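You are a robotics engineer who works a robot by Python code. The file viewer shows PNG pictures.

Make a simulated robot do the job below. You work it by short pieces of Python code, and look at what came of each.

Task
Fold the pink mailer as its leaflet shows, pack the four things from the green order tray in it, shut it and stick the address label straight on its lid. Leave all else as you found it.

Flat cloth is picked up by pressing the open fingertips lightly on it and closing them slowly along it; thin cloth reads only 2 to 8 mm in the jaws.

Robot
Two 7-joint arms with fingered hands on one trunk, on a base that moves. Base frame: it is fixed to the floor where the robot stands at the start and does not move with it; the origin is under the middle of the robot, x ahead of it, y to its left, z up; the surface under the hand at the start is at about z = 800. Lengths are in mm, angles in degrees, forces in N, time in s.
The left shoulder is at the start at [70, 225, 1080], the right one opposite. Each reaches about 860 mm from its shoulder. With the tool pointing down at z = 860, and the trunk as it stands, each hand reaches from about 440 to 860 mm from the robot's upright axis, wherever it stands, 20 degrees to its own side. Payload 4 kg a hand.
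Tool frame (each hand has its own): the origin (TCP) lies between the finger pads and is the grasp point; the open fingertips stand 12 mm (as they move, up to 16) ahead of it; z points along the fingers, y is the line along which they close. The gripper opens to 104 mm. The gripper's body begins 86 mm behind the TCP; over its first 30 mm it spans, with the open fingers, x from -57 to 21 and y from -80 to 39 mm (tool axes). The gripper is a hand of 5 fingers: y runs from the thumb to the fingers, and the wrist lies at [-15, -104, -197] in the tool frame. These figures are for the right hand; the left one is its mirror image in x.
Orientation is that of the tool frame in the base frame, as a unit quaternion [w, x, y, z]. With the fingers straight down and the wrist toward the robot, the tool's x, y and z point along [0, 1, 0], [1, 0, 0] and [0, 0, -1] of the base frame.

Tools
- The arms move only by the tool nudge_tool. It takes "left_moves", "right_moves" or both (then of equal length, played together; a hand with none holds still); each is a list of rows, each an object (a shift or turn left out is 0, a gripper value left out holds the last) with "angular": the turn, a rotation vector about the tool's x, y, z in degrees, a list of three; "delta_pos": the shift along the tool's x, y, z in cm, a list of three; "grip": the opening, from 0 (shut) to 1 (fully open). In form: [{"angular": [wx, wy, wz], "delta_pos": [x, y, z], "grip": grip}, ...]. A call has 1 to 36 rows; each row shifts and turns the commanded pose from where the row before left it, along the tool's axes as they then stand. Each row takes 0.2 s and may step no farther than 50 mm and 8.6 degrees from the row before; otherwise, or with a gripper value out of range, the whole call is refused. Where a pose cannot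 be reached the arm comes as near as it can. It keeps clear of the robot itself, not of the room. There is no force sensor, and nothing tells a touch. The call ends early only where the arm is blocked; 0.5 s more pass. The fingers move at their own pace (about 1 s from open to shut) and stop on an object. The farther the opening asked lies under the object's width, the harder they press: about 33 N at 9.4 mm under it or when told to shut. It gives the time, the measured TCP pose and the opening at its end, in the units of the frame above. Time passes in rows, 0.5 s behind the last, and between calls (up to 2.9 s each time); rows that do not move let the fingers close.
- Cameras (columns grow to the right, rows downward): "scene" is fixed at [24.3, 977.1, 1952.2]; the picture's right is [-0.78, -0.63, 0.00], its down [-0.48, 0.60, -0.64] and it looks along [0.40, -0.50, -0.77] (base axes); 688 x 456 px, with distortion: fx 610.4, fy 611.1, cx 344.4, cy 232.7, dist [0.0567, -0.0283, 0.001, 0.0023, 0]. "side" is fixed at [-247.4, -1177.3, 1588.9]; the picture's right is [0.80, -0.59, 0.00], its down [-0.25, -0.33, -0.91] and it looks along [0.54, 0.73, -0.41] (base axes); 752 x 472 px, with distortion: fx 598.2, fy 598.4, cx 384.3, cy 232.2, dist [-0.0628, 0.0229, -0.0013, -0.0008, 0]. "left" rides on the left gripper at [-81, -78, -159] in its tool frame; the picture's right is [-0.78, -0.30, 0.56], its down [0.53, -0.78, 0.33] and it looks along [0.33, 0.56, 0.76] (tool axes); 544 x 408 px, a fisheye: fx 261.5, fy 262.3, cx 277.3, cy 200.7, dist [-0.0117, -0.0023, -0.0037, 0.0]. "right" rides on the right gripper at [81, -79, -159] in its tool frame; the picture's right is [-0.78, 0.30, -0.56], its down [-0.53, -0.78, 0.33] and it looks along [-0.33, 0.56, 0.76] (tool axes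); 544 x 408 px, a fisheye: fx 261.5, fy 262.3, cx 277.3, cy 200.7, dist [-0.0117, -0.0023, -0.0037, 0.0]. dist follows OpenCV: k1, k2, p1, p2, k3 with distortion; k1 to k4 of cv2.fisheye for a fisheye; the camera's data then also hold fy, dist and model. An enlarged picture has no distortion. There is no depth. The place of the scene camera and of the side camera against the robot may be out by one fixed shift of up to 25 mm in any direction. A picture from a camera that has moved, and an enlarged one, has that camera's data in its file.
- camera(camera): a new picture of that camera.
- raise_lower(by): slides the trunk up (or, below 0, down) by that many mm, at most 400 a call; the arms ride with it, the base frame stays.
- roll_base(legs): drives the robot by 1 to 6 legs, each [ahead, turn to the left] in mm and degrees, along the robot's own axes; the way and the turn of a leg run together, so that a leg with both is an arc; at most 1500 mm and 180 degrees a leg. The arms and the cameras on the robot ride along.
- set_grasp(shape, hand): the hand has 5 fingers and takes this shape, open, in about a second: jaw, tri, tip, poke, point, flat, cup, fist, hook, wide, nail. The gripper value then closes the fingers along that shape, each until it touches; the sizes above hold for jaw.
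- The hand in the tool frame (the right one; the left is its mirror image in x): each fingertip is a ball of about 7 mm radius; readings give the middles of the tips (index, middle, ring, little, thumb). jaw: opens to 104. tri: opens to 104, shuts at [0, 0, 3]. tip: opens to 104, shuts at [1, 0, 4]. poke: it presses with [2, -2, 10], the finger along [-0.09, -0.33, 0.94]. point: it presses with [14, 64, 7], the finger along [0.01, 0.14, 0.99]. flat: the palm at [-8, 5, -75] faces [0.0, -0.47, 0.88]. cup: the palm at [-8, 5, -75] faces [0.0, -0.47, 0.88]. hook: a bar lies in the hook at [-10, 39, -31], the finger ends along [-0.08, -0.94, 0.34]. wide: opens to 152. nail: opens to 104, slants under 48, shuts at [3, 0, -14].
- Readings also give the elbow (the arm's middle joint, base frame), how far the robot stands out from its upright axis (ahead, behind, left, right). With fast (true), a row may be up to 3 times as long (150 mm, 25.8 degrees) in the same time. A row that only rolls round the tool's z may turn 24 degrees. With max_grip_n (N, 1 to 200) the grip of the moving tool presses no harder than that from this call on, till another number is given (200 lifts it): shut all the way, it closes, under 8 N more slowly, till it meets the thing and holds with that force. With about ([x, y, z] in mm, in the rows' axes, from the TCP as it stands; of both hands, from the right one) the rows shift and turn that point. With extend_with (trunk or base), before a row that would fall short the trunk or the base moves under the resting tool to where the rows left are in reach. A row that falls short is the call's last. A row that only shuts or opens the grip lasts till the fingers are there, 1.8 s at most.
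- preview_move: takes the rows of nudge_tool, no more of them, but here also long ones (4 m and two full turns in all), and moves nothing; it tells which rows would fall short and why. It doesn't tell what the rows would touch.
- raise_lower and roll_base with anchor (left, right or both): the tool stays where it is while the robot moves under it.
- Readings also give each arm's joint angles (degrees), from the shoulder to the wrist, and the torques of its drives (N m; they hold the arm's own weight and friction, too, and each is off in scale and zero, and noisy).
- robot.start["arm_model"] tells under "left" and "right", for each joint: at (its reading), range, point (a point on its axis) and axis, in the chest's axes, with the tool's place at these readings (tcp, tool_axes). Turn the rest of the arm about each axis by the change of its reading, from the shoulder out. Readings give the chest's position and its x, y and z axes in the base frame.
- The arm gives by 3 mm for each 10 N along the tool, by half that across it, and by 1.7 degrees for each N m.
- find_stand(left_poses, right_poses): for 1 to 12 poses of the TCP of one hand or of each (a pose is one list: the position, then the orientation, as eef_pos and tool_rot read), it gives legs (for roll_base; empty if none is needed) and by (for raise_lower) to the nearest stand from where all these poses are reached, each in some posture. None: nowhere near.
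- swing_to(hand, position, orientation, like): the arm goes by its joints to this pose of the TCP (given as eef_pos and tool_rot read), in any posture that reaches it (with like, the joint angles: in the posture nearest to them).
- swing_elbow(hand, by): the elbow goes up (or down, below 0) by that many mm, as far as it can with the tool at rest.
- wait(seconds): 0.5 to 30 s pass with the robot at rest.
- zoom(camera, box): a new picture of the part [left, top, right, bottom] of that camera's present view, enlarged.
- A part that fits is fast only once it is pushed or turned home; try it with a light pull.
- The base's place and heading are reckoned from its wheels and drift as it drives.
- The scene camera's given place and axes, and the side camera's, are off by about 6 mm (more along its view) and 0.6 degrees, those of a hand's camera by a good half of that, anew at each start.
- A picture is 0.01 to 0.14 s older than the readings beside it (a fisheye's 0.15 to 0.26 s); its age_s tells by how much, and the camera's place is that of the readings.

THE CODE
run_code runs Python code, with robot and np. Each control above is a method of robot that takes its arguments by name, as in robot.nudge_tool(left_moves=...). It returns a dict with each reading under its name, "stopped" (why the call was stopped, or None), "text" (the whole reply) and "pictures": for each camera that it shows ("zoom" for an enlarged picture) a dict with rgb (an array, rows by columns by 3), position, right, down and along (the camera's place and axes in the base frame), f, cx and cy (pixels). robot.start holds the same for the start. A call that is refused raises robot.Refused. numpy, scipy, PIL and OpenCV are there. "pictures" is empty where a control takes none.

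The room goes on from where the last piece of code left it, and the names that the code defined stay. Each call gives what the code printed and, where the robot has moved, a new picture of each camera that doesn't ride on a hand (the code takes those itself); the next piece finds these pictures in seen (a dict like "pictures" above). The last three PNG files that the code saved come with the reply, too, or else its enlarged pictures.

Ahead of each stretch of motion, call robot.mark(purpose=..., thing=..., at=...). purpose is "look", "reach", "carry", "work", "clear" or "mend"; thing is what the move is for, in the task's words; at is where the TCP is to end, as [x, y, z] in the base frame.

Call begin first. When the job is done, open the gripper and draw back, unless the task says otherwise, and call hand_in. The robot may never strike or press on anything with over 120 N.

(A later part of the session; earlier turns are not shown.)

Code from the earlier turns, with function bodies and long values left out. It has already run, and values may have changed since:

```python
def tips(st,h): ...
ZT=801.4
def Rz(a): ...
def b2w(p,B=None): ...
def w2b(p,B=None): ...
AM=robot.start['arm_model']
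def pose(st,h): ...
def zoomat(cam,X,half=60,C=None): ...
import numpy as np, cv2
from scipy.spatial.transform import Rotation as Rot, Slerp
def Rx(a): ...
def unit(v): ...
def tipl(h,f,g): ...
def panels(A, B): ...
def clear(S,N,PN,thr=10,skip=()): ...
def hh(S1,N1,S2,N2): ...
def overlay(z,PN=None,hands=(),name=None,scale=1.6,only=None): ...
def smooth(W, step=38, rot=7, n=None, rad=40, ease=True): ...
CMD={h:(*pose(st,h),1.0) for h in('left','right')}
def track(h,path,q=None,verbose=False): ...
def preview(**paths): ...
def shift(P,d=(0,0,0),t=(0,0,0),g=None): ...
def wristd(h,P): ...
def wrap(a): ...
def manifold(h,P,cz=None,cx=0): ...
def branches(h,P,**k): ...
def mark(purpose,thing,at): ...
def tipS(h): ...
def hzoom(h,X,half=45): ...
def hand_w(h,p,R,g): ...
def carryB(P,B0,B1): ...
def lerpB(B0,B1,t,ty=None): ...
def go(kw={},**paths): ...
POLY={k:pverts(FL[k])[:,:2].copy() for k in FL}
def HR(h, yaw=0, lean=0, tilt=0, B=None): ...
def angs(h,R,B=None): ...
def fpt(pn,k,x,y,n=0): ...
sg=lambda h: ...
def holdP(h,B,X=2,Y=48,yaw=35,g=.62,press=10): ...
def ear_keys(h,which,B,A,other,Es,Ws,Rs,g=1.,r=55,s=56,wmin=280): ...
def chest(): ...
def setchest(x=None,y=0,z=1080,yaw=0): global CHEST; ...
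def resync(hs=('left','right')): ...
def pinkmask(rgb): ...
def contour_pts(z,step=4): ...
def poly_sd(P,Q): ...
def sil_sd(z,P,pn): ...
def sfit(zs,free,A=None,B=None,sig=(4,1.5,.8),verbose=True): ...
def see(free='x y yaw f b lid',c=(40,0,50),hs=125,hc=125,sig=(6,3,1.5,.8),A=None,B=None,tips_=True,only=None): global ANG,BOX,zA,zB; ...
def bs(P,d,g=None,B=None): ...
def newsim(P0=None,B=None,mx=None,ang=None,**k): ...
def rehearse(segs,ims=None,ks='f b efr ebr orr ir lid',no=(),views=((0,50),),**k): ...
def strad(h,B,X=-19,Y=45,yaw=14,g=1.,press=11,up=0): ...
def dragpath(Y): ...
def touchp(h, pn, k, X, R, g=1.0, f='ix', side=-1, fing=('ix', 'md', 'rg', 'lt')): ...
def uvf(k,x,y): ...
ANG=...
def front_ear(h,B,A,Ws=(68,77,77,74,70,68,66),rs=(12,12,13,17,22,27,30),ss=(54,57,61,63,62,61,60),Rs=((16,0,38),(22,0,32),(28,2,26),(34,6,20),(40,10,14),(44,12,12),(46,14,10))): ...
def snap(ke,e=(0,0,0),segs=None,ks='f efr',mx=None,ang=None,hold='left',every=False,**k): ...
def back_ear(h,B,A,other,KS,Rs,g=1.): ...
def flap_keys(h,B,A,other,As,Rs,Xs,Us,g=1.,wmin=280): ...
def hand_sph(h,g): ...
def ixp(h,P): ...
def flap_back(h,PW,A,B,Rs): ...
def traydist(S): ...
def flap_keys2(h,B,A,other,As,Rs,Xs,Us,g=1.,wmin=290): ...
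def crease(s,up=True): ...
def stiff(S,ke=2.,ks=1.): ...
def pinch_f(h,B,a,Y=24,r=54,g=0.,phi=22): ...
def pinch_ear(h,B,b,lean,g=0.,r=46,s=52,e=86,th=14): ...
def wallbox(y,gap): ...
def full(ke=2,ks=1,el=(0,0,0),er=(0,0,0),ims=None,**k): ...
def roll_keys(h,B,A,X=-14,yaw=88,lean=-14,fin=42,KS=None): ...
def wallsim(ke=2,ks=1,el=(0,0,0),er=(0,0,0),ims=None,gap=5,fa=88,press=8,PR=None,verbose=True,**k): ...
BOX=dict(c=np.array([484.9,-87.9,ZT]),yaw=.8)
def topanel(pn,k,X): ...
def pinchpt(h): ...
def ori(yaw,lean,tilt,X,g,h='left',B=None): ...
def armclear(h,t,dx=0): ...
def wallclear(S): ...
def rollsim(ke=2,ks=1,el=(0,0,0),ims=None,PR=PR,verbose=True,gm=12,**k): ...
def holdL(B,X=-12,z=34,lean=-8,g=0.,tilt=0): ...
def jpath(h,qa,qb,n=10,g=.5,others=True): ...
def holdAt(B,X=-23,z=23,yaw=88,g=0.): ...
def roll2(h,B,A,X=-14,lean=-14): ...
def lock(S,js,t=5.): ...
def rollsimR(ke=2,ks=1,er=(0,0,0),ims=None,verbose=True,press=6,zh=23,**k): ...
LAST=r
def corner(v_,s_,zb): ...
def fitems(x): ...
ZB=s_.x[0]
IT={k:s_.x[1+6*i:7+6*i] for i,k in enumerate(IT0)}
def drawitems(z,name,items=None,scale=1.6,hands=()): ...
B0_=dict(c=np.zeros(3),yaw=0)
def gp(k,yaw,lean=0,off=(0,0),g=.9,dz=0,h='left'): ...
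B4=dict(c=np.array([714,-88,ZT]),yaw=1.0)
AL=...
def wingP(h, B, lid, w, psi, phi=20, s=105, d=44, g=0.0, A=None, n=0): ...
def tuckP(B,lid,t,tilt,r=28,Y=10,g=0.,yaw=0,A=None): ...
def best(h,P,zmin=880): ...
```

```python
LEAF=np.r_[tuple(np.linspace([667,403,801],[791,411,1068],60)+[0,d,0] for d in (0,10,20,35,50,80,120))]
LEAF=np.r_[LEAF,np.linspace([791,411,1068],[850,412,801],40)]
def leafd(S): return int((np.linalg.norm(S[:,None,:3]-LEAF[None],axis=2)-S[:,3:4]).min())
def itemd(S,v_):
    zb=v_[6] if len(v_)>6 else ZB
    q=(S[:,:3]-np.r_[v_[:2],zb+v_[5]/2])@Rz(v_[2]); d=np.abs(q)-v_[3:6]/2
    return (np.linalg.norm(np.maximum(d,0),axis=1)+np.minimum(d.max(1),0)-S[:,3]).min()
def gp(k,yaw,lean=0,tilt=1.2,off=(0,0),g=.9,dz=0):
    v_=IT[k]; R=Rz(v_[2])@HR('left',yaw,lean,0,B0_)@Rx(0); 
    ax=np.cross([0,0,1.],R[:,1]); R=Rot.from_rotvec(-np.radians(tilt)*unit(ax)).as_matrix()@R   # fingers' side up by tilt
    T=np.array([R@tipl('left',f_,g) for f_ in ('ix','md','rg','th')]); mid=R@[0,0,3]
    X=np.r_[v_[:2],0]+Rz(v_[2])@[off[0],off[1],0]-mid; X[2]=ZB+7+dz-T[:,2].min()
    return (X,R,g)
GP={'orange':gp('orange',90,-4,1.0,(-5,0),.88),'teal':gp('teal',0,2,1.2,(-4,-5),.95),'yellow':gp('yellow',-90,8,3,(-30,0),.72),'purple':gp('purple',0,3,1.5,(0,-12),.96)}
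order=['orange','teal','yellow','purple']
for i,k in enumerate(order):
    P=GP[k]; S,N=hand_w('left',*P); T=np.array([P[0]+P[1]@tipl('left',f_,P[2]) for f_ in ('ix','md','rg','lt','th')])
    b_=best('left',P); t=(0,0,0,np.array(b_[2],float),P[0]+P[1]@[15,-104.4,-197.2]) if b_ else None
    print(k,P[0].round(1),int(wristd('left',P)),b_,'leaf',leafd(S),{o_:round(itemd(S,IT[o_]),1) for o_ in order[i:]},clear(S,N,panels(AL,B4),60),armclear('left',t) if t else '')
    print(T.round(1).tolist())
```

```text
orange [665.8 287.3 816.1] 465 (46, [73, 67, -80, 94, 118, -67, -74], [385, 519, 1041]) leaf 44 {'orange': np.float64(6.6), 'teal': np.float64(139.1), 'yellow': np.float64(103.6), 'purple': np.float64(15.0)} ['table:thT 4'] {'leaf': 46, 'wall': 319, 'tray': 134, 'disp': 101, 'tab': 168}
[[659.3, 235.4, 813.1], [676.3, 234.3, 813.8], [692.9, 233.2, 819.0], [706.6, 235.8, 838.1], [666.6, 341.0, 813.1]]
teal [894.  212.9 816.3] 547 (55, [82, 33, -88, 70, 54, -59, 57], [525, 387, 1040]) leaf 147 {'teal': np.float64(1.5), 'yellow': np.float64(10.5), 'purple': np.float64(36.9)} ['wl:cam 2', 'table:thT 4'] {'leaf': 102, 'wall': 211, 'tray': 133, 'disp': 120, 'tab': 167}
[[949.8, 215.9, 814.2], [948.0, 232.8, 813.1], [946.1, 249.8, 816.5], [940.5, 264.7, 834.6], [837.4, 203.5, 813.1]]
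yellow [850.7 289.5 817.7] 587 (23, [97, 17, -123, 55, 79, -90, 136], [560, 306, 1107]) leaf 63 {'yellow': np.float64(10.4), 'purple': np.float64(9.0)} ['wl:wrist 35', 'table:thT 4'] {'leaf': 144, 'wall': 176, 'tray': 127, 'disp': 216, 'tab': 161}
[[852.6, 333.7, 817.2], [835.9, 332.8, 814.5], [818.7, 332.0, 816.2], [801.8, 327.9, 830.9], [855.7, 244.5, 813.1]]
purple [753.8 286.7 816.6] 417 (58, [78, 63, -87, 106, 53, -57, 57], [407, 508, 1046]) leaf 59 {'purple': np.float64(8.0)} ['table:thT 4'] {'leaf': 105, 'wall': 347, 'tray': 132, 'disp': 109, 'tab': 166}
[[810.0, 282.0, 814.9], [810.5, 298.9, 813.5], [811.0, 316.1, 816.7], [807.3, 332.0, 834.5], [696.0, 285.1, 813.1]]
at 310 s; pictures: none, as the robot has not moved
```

```python
B4=dict(c=np.array([714,-95,ZT]),yaw=-9.0)
ANG.update(AL)
def itempts(v_):
    zb=v_[6] if len(v_)>6 else ZB
    P_=[corner(v_,(a,b,c),zb) for a in np.linspace(-1,1,7) for b in np.linspace(-1,1,7) for c in (0,1) if abs(a)==1 or abs(b)==1]
    return np.array(P_)
def chk(h,path,B=None,A=None,held=None,items=(),thr=15,every=1,q=None,other=None):
    pn=panels(A or ANG,B or BOX); T=track(h,path,q=q)
    for i,(P,t) in enumerate(zip(path,T)):
        if i%every and i!=len(path)-1: continue
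        S,N=hand_w(h,*P); ex=''
        if held is not None:
            Sh=np.c_[held@P[1].T+P[0],np.zeros(len(held))]; ex=clear(Sh,['it']*len(Sh),pn,thr)
        its={k:int(itemd(S,IT[k])) for k in items if itemd(S,IT[k])<thr}; ac=armclear(h,t)
        oh='' if other is None else hh(S,N,*hand_w('right' if h=='left' else 'left',*other[min(i,len(other)-1)]))
        print(i,P[0].round().astype(int),round(P[2],2),clear(S,N,pn,thr),ex,its,'leaf',min(leafd(S),ac['leaf']),{k:v_ for k,v_ in ac.items() if v_<40 and k!='leaf'},oh,int(wristd(h,P)),t[0].round().astype(int),'IKERR' if t[1]>1 else '')
ts=np.array([.1,.35,.65,.9,1.])
L0_=(pose(LAST,'left')[0]+[0,0,.3],CMD['left'][1],0.); R0_=(pose(LAST,'right')[0]+[0,0,.3],CMD['right'][1],0.)
L21=[carryB(L0_,BOX,lerpB(BOX,B4,t)) for t in ts]; R23=[carryB(R0_,BOX,lerpB(BOX,B4,t)) for t in ts]
Lo=shift(L21[-1],g=.36); Ro=shift(R23[-1],g=.36)
Po=GP['orange']; Ppre=shift(Po,(0,0,45))
L22=[Lo,Lo]+smooth([Lo,shift(Lo,t=(0,0,-50)),shift(shift(Lo,t=(0,0,-70)),(-8,10,45),g=.5),shift(Po,(0,-40,110)),Ppre],step=42,rad=45)
Rp_=(np.array([660,-370,965.]),HR('right',55,10,0,B0_),.4)
R24=[Ro,Ro]+smooth([Ro,shift(Ro,t=(0,0,-50)),shift(shift(Ro,t=(0,0,-70)),(-8,-10,45)),Rp_],step=36,rad=45)
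chk('left',L22,B=B4,items=order); chk('right',R24,B=B4)
rp=preview(left=L21+L22,right=R23+R24)
```

```text
0 [714  25 826] 0.36 ['base:ixT 10', 'efl:thT 14', 'ol:thT 11', 'table:ixT 13']  {} leaf 145 {}  479 [ 70  31 -72  90  95 -64 -58] 
1 [714  25 826] 0.36 ['base:ixT 10', 'efl:thT 14', 'ol:thT 11', 'table:ixT 13']  {} leaf 145 {}  479 [ 70  31 -72  90  95 -64 -58] 
2 [709  27 844] 0.36 ['efl:thT 14', 'ol:thT 11']  {} leaf 149 {}  473 [ 71  32 -71  92  95 -65 -56] 
3 [702  30 879] 0.39 ['il:ixT 15']  {} leaf 155 {}  463 [ 74  33 -70  95  97 -68 -53] 
4 [694  38 913] 0.45 []  {} leaf 163 {}  455 [ 77  35 -68  97  99 -71 -51] 
5 [687  65 934] 0.54 []  {} leaf 167 {}  446 [ 79  39 -66  99 102 -73 -49] 
6 [682 101 935] 0.61 []  {} leaf 164 {}  441 [ 78  44 -65 100 105 -75 -50] 
7 [678 137 933] 0.68 []  {} leaf 155 {}  438 [ 77  49 -64 101 107 -76 -51] 
8 [674 173 931] 0.74 []  {} leaf 141 {}  439 [ 76  53 -63 101 109 -77 -52] 
9 [670 208 928] 0.81 []  {} leaf 120 {}  442 [ 75  58 -62 100 112 -79 -54] 
10 [667 242 916] 0.86 []  {} leaf 100 {}  447 [ 73  61 -62  99 113 -79 -58] 
11 [666 268 892] 0.88 []  {} leaf 82 {}  453 [ 70  64 -62  97 114 -78 -62] 
12 [666 282 870] 0.88 []  {} leaf 67 {}  458 [ 67  65 -62  96 114 -77 -66] 
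13 [666 287 861] 0.88 []  {} leaf 60 {}  461 [ 65  66 -62  95 114 -77 -67] 
0 [ 672 -215  824] 0.36 ['base:ixT 8', 'efr:mdT 14', 'ebr:ltT 14', 'brr:palm 14', 'ir:mdT 10', 'table:ixT 11']  {} leaf 563 {}  395 [ 53  61 -55 111  88 -60 -44] 
1 [ 672 -215  824] 0.36 ['base:ixT 8', 'efr:mdT 14', 'ebr:ltT 14', 'brr:palm 14', 'ir:mdT 10', 'table:ixT 11']  {} leaf 563 {}  395 [ 53  61 -55 111  88 -60 -44] 
2 [ 668 -215  840] 0.36 ['efr:mdT 14', 'ebr:ltT 14', 'ir:mdT 10']  {} leaf 563 {}  389 [ 54  62 -54 112  89 -62 -42] 
3 [ 661 -215  872] 0.36 ['efr:mdT 12', 'brr:rgT 10', 'ir:mdT 9']  {} leaf 565 {}  380 [ 57  63 -52 114  91 -65 -40] 
4 [ 654 -218  904] 0.36 ['brr:ixT 13', 'ir:ixT 13']  {} leaf 571 {}  374 [ 61  64 -51 116  94 -69 -38] 
5 [ 650 -233  932] 0.36 []  {} leaf 589 {}  379 [ 64  66 -49 115  98 -72 -37] 
6 [ 651 -260  944] 0.37 []  {} leaf 618 {}  397 [ 65  68 -48 111 103 -75 -36] 
7 [ 653 -288  950] 0.38 []  {} leaf 648 {}  417 [ 65  69 -48 106 106 -77 -36] 
8 [ 655 -315  955] 0.39 []  {} leaf 678 {}  438 [ 66  71 -48 101 109 -80 -35] 
9 [ 658 -343  960] 0.39 []  {} leaf 709 {}  460 [ 67  71 -48  95 111 -83 -34] 
10 [ 659 -362  963] 0.4 []  {} leaf 731 {}  476 [ 69  71 -49  91 112 -85 -33] 
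11 [ 660 -370  965] 0.4 []  {} leaf 740 {}  483 [ 69  72 -50  89 113 -86 -33] 
every row is in reach
at 310 s; pictures: scene, side
```

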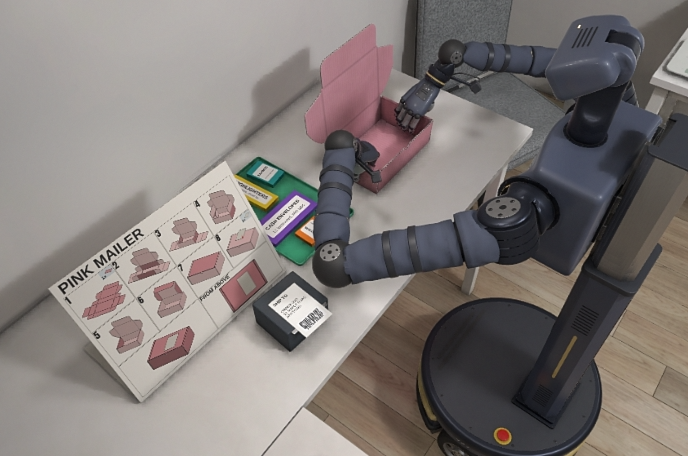

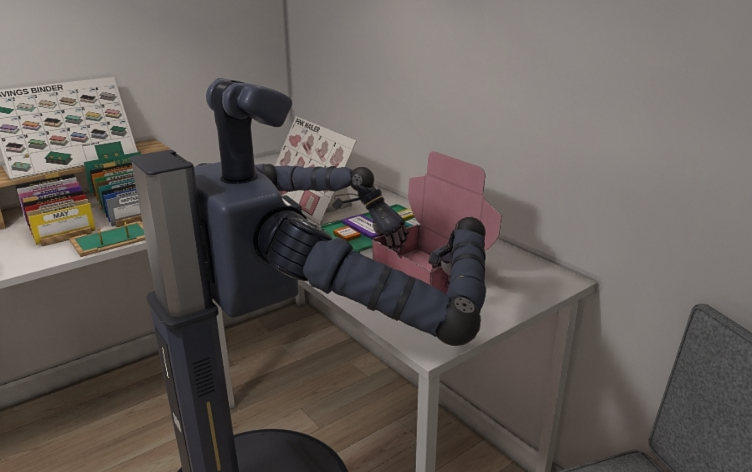

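```python
mark('carry','pink mailer',L21[-1][0])
r=go(left=L21,right=R23)
mark('reach','stickers pack',Ppre[0])
r=go(left=L22,right=R24,kw=dict(max_grip_n=12))
see('x y yaw b lid',c=(0,0,110),hs=140,hc=150,B=B4)
z=hzoom('left',np.r_[IT['orange'][:2],ZB],110); drawitems(z,'c.png',hands=[tipS('left')])
```

```text
t 311.0 rows 5 chest [169.0, -0.8, 1080.0]
left at [715.1  25.5 827.4] err [1.4 0.1 1.2] rot err [ 0.2  0.2 -0.1] open 4.6 q [ 70.  31. -72.  90.  95. -64. -58.] elbow [516. 375. 989.]
right at [ 672.8 -216.3  823. ] err [ 0.7 -0.8 -1.4] rot err [-0.4 -0.   0.5] open 10.8 q [ 52.  61. -54. 111.  88. -61. -44.] elbow [ 381. -506.  984.]
t 315.4 rows 14 chest [171.2, -0.1, 1082.5]
left at [665.  287.7 862.1] err [-0.8  0.4  1. ] rot err [ 0.1 -0.1 -0.1] open 92.7 q [ 66.  66. -63.  96. 114. -76. -68.] elbow [ 384.  519. 1029.]
right at [ 659.9 -371.6  964.7] err [-0.1 -1.6 -0.3] rot err [-0.4 -0.1  0.2] open 41.0 q [ 66.  71. -45.  90. 112. -88. -33.] elbow [ 354. -532. 1046.]
{'x': 714.2, 'y': -96.1, 'yaw': -9.1, 'b': 85.0, 'lid': -1.1} inl 0.55 outside 70
at 315 s; pictures: scene, side, a.png, b.png, c.png
```

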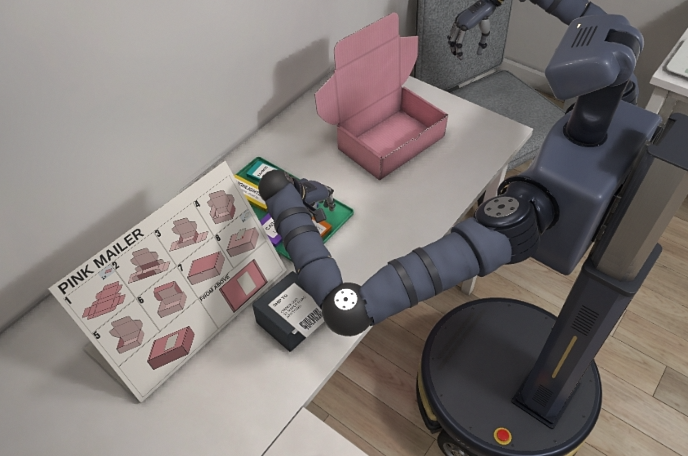

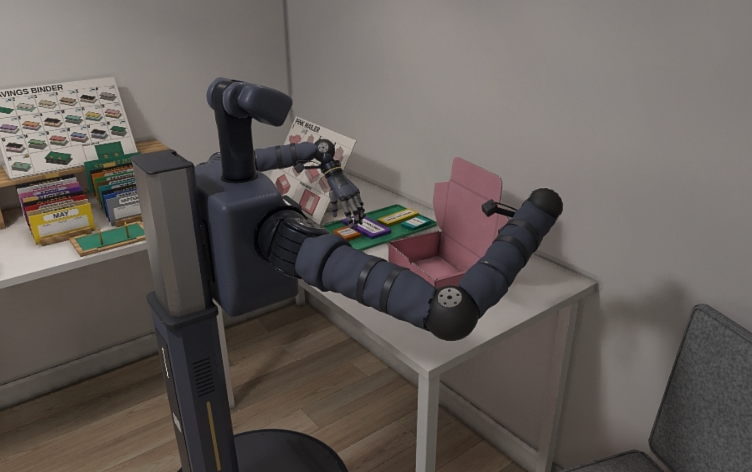

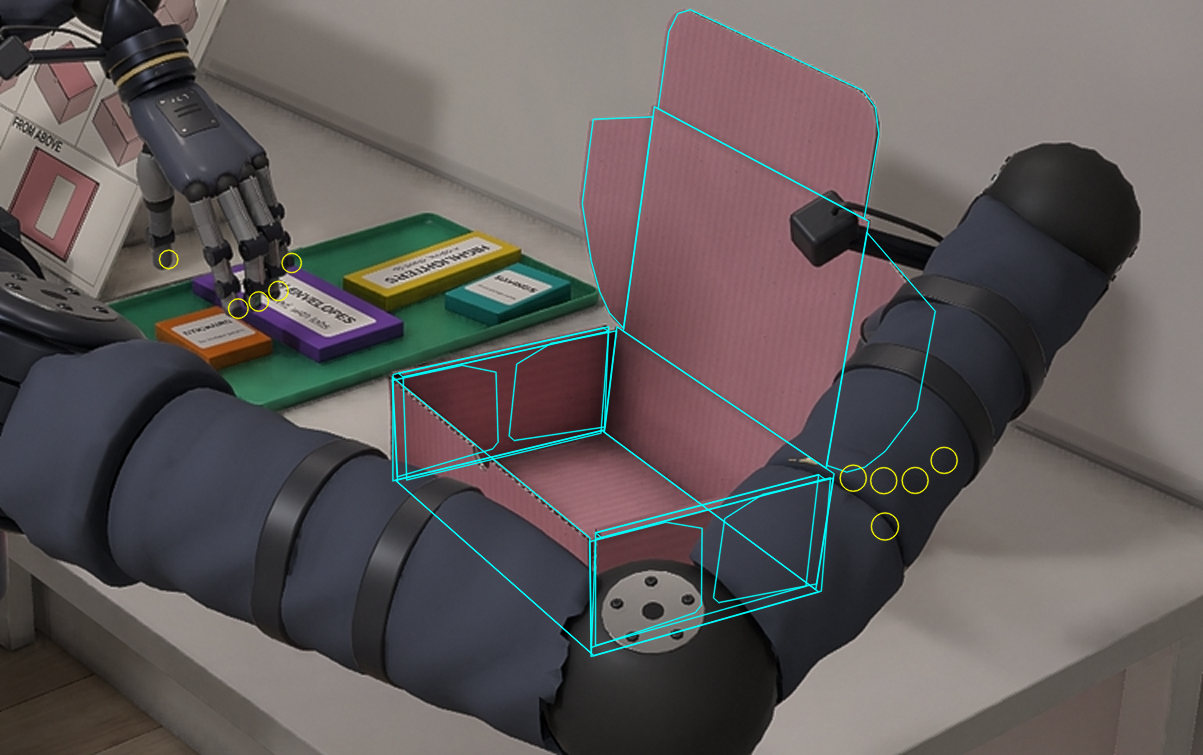

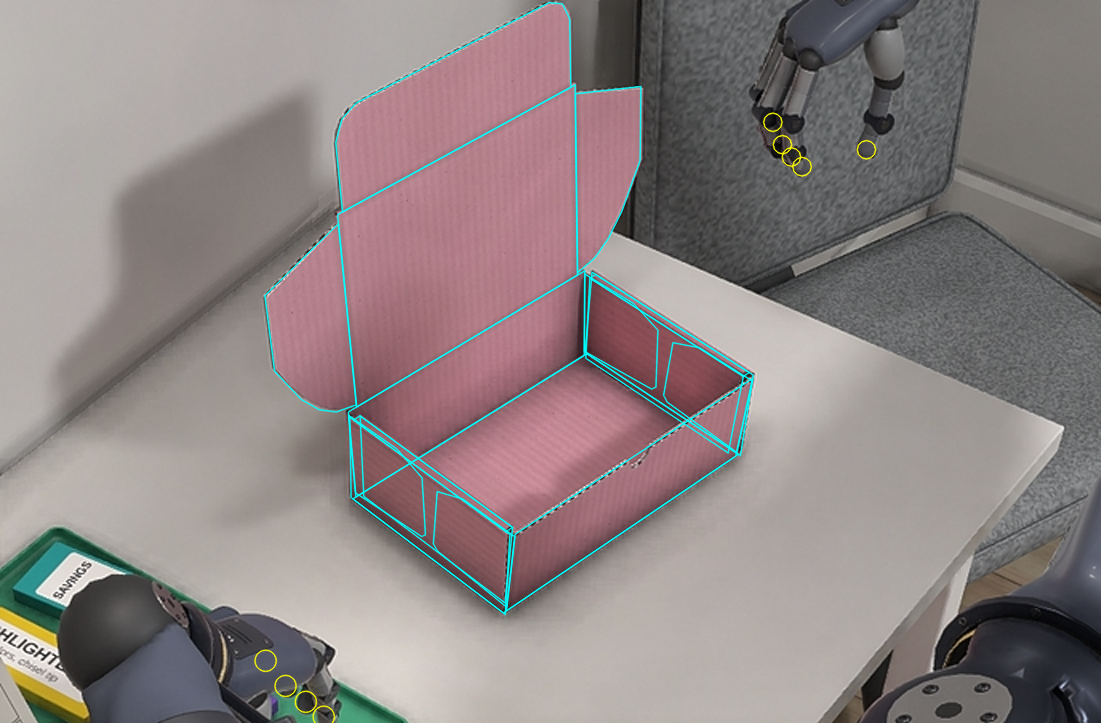

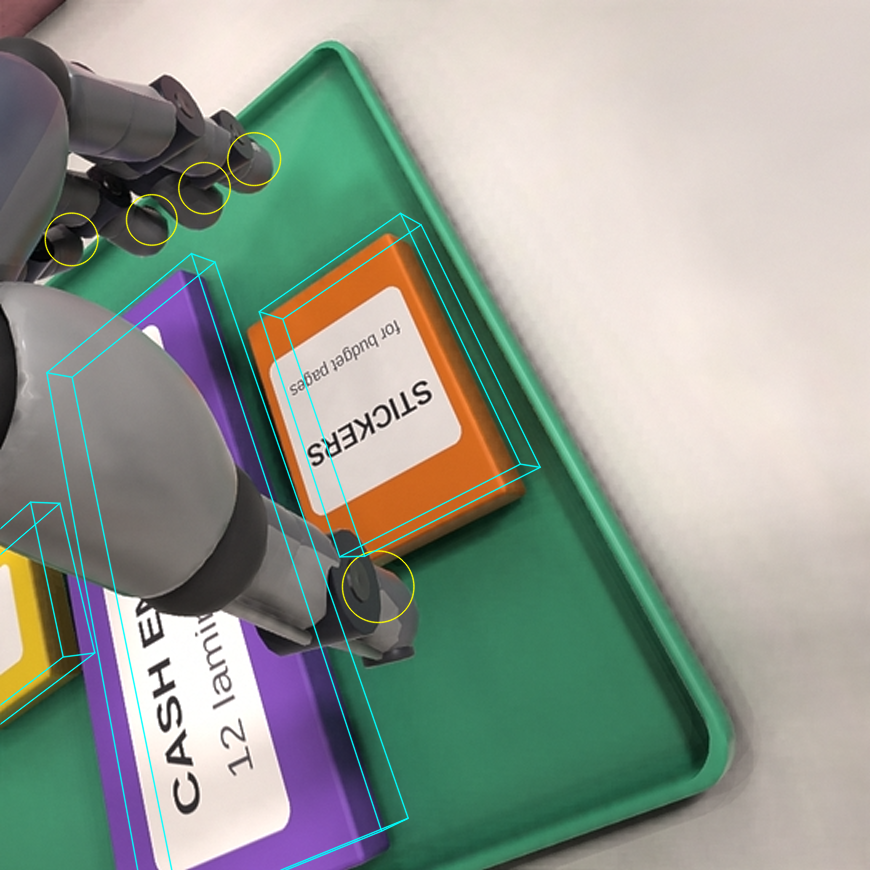

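```python
T_=tips(LAST,'left'); print(T_.round(1),LAST['left_fingertips'])
z1_=zoomat('side',T_.mean(0)+[0,0,-10],32); drawitems(z1_,'a.png',hands=[tipS('left')])
z2_=zoomat('scene',T_.mean(0),40); drawitems(z2_,'b.png',hands=[tipS('left')])
z3_=zoomat('scene',tips(LAST,'right').mean(0),30); overlay(z3_,None,[tipS('right')],'c.png')
```

```text
[[658.9 235.2 858.2]
 [675.5 233.6 860. ]
 [692.7 233.7 863.9]
 [706.6 236.6 881.3]
 [667.1 341.7 858.7]] [[-5.7, 52.5, 4.3], [11.0, 53.9, 3.7], [28.5, 53.6, 1.1], [43.6, 50.8, -15.3], [1.1, -54.1, 2.6]]
at 315 s; pictures: a.png, b.png, c.png
```

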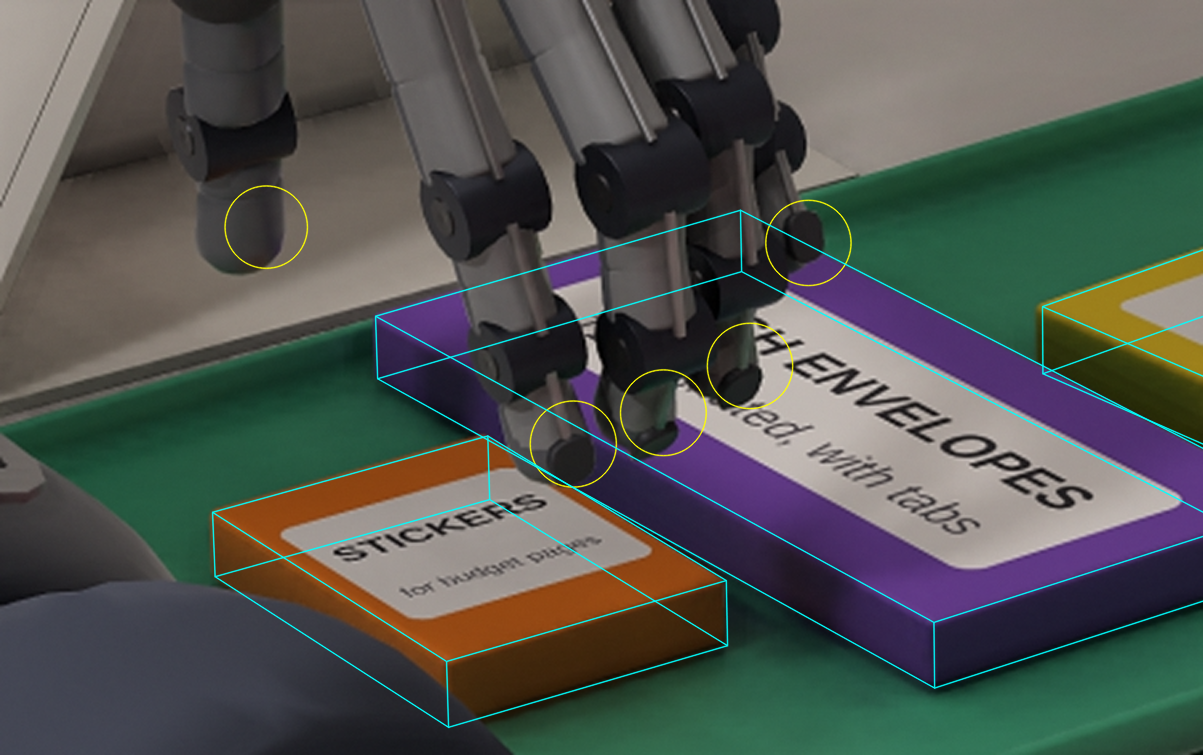

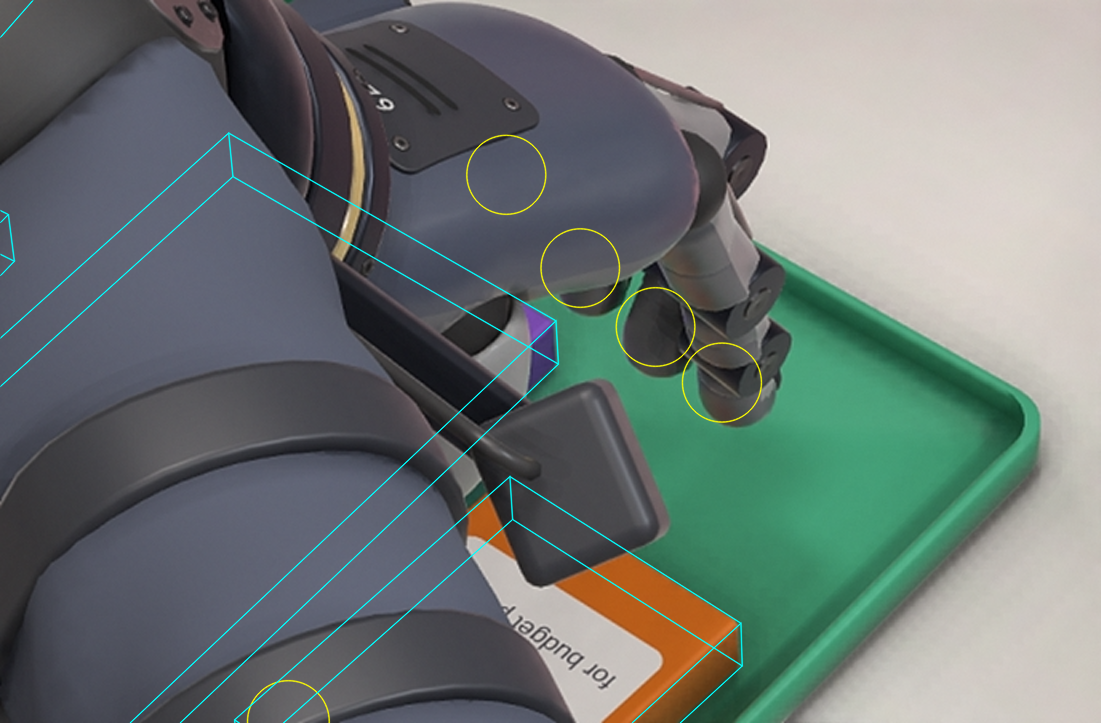

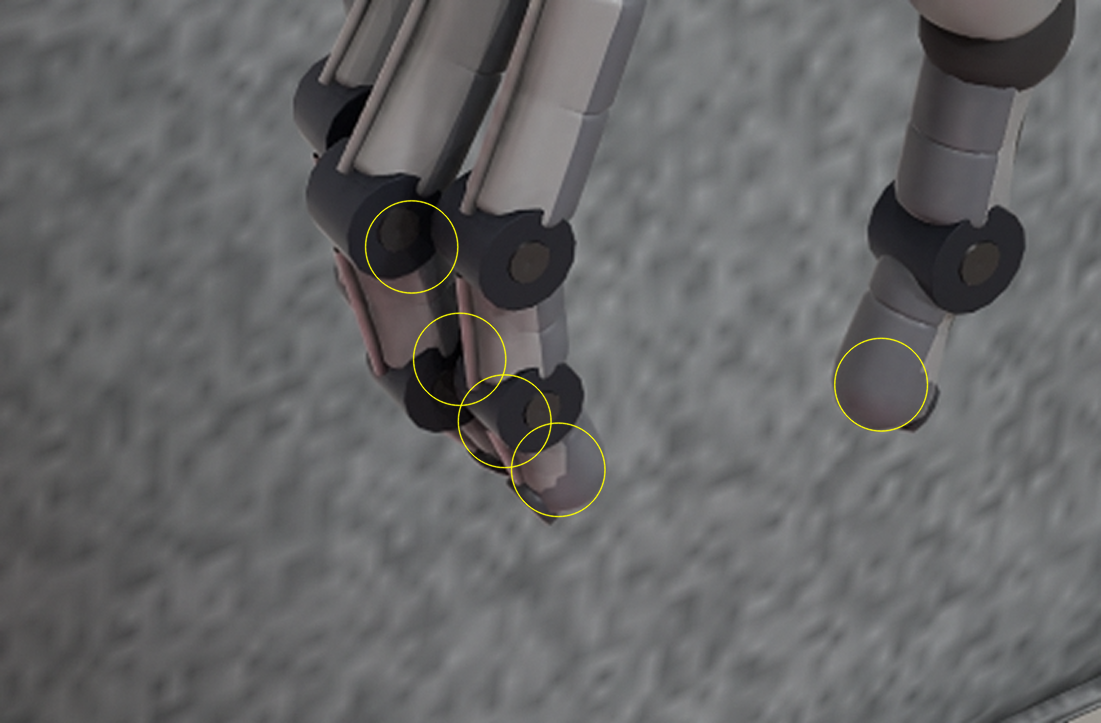

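```python
IT_cam={k:v_.copy() for k,v_ in IT.items()}
for k in IT: IT[k][:2]+=[3.5,-1]
GP={'orange':gp('orange',90,-3,0.6,(-4,0),.88,-.5),'teal':gp('teal',0,2,1.2,(-4,-5),.95,-.5),'yellow':gp('yellow',-90,8,3,(-30,0),.72,-.5),'purple':gp('purple',0,3,1.5,(0,-12),.96,-.5)}
Po=GP['orange']
mark('reach','stickers pack',Po[0])
r=go(left=[shift(Po,(0,0,18)),shift(Po,(0,0,3)),Po,shift(Po,g=0.)],kw=dict(max_grip_n=12))
print(tips(LAST,'left').round(1))
z=hzoom('left',np.r_[IT['orange'][:2],ZB],110); overlay(z,None,[],'c.png')
z1_=zoomat('side',np.r_[IT['orange'][:2],ZB+15],32); overlay(z1_,None,[],'a.png')
```

```text
t 317.6 rows 4 chest [171.1, -0.0, 1082.5]
left at [671.9 287.1 817. ] err [1.6 0.8 1.1] rot err [ 0.2 -0.1 -0.2] open 74.3 q [ 62.  64. -64.  92. 112. -73. -70.] elbow [ 390.  514. 1014.]
right at [ 659.8 -371.5  964.8] err [-0.2 -1.5 -0.2] rot err [-0.4 -0.1  0.2] open 41.0 q [ 66.  71. -45.  90. 112. -88. -33.] elbow [ 354. -532. 1046.]
[[665.7 245.7 812.7]
 [681.9 245.5 814. ]
 [699.1 247.4 818.2]
 [713.8 246.5 831.8]
 [672.7 331.6 812.9]]
at 318 s; pictures: scene, side, c.png, a.png
```

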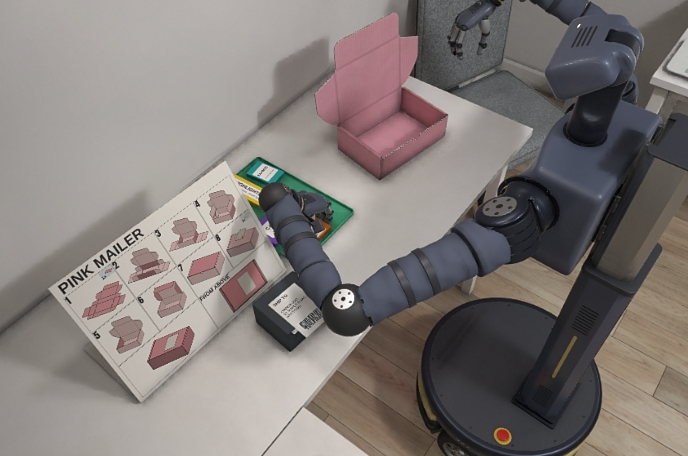

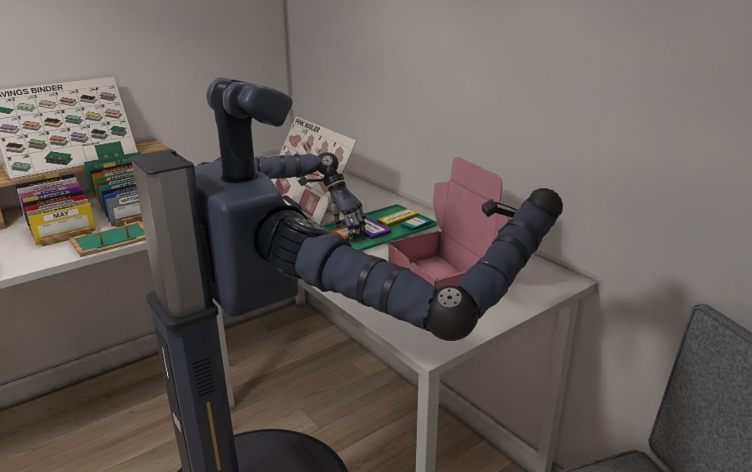

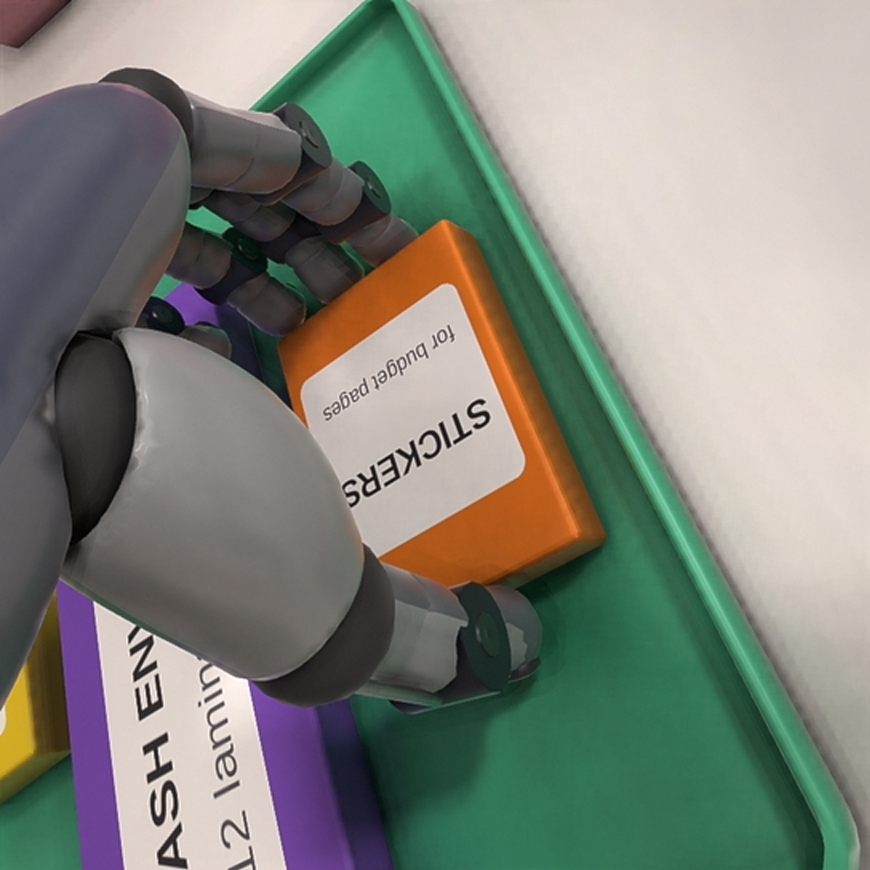

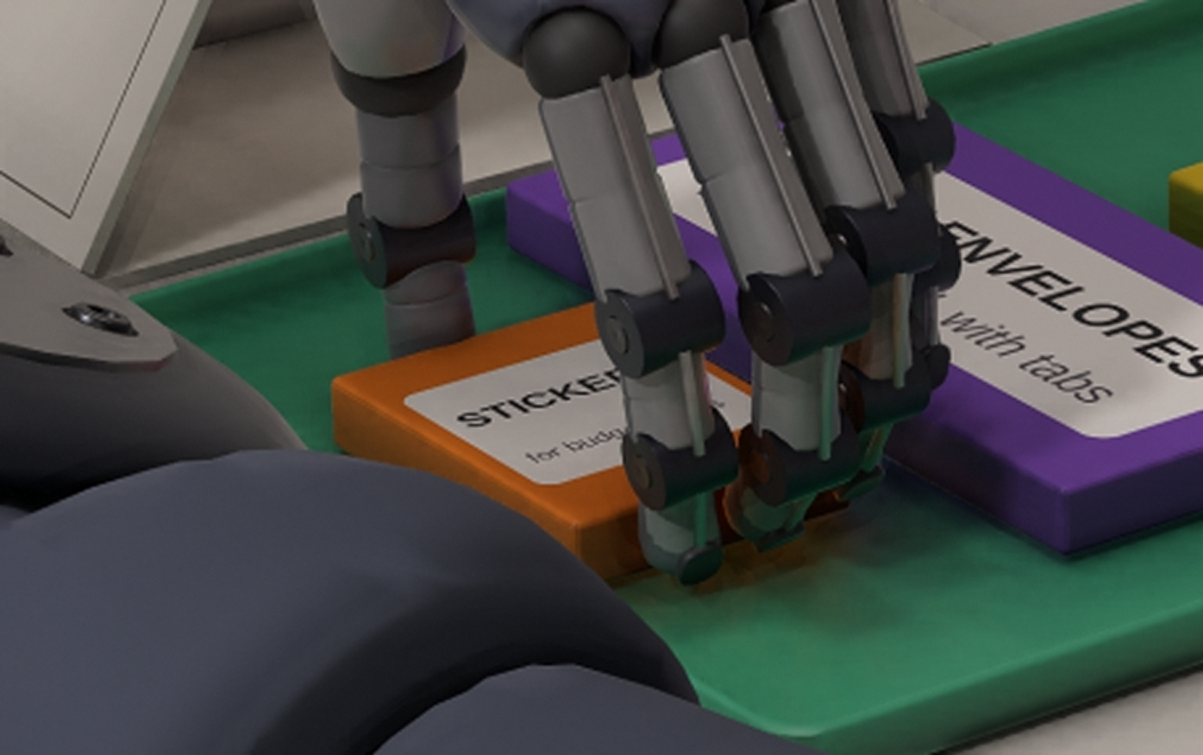

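```python
def placeP(k,X,Y,zb,turn):
    v_=IT[k]; p,R=pose(LAST,'left'); R=CMD['left'][1]; D=Rz(BOX['yaw']+turn-v_[2]); c0_=np.r_[v_[:2],ZB]; c1_=b2w([X,Y,0]); c1_[2]=zb
    return (c1_+D@(p-c0_),D@R,0.),(itempts(v_)-p)@R,np.r_[c1_[:2],BOX['yaw']+turn,v_[3:6],zb]
def carry(k,X,Y,zb,turn,via=None,step=42):
    Pp,held,v1=placeP(k,X,Y,zb,turn); P0=CMD['left']; dzv=P0[0][2]-ZB; ztop=ZT+81+28+dzv
    def at(p,t): return (np.array(p,float),Slerp([0,1],Rot.from_matrix([P0[1],Pp[1]]))(t).as_matrix(),0.)
    W=[P0,shift(P0,(0,0,45))]+[at(np.r_[p[:2],ztop+p[2]],t) for p,t in via]+[(np.r_[Pp[0][:2],ztop+5],Pp[1],0.),shift(Pp,(0,0,12))]
    path=smooth(W,step=step,rot=8,rad=38)+[shift(Pp,(0,0,3)),Pp]
    return path,held,v1
L23,held,vO=carry('orange',2,42,804.2,90,[((668,215,0),.2),((690,60,12),.85)])
chk('left',L23,held=held,items=['purple'],other=[CMD['right']])
rp=preview(left=L23)
```

```text
0 [670 286 835] 0.0 [] [] {} leaf 47 {} 576(md-ix) 468 [ 63  64 -63  93 112 -75 -69] 
1 [670 270 870] 0.0 [] [] {} leaf 72 {} 556(md-ix) 453 [ 66  64 -62  97 111 -75 -60] 
2 [669 242 897] 0.0 [] [] {} leaf 104 {} 526(md-ix) 432 [ 69  64 -61 102 108 -73 -47] 
3 [669 214 916] 0.0 [] [] {} leaf 137 {} 498(md-ix) 412 [ 72  62 -62 107 102 -70 -32] 
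4 [672 190 922] 0.0 [] [] {} leaf 163 {} 477(md-ix) 397 [ 74  60 -63 111  96 -68 -19] 
5 [675 168 924] 0.0 [] [] {} leaf 182 {} 457(ix-ix) 384 [ 76  58 -65 114  88 -67  -5] 
6 [678 147 926] 0.0 [] [] {} leaf 197 {} 436(ix-ix) 374 [ 78  55 -67 116  81 -67   8] 
7 [681 125 927] 0.0 [] [] {} leaf 203 {} 416(ix-ix) 367 [ 80  51 -69 117  73 -70  22] 
8 [684 103 929] 0.0 [] [] {} leaf 204 {} 396(ix-ix) 365 [ 82  46 -72 118  67 -74  34] 
9 [687  81 931] 0.0 [] [] {} leaf 199 {} 375(cam-ix) 367 [ 84  41 -74 117  62 -78  46] 
10 [693  51 931] 0.0 [] [] {} leaf 184 {} 328(cam-ix) 379 [ 87  34 -78 115  58 -83  57] 
11 [703  13 929] 0.0 [] [] {} leaf 177 {} 279(cam-ix) 403 [ 89  26 -81 109  57 -85  65] 
12 [713 -25 927] 0.0 [] [] {} leaf 184 {} 233(cam-ix) 431 [ 91  18 -84 103  56 -86  71] 
13 [721 -54 905] 0.0 [] [] {} leaf 193 {} 192(cam-ix) 454 [ 91  13 -88  97  54 -85  75] 
14 [722 -57 866] 0.0 [] [] {} leaf 189 {} 180(cam-ix) 457 [ 89  12 -92  96  51 -82  78] 
15 [722 -57 839] 0.0 [] [] {} leaf 185 {} 178(cam-ix) 459 [ 86  12 -94  96  48 -80  79] 
16 [722 -57 827] 0.0 ['base:ixT 12', 'table:ixT 15'] ['base:it 12', 'table:it 15'] {} leaf 184 {} 179(cam-ix) 460 [ 85  12 -95  95  47 -79  80] 
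17 [722 -57 818] 0.0 ['base:ixT 3', 'table:ixT 6'] ['base:it 3', 'table:it 6'] {} leaf 182 {} 179(cam-ix) 461 [ 84  11 -95  95  46 -79  80] 
18 [722 -57 815] 0.0 ['base:ixT -0', 'table:ixT 3'] ['base:it -0', 'table:it 3'] {} leaf 182 {} 179(cam-ix) 462 [ 84  11 -95  95  46 -79  80] 
every row is in reach
at 318 s; pictures: scene, side
```

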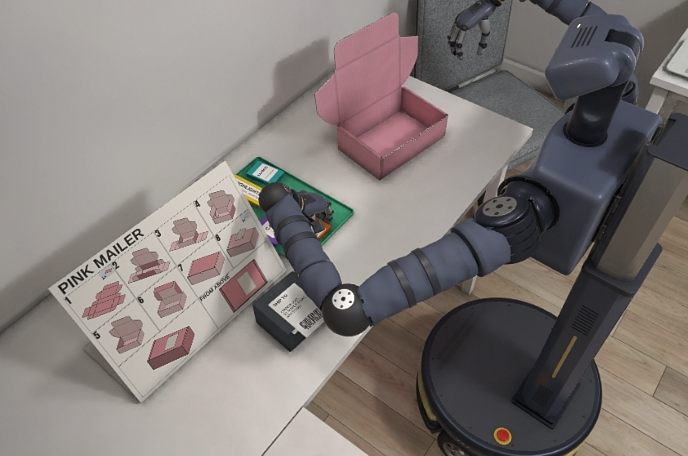

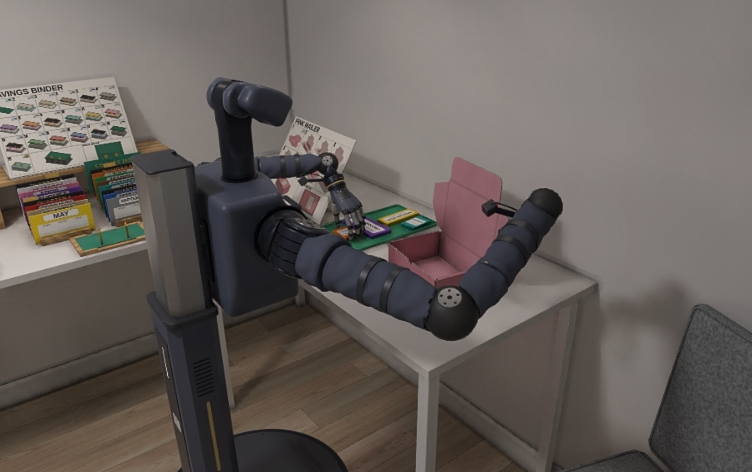

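```python
mark('carry','stickers pack',L23[-1][0])
r=go(left=L23)
z=hzoom('left',np.r_[vO[:2],ZB],130); overlay(z,None,[],'c.png')
zB=zoomat('scene',b2w([0,0,40]),80); drawitems(zB,'b.png',items={'o':vO},hands=[tipS('left')])
```

```text
t 321.8 rows 19 chest [171.6, 0.8, 1081.3]
left at [722.2 -57.6 816.9] err [ 0.7 -0.2  1.8] rot err [-0.2  0.  -0.1] open 70.8 q [ 77.  12. -87.  95.  40. -84.  74.] elbow [ 560.  271. 1006.]
right at [ 659.8 -371.7  964.3] err [-0.2 -1.7 -0.7] rot err [-0.4 -0.1  0.2] open 41.0 q [ 67.  71. -46.  90. 112. -87. -33.] elbow [ 353. -533. 1047.]
at 322 s; pictures: scene, side, c.png, b.png
```

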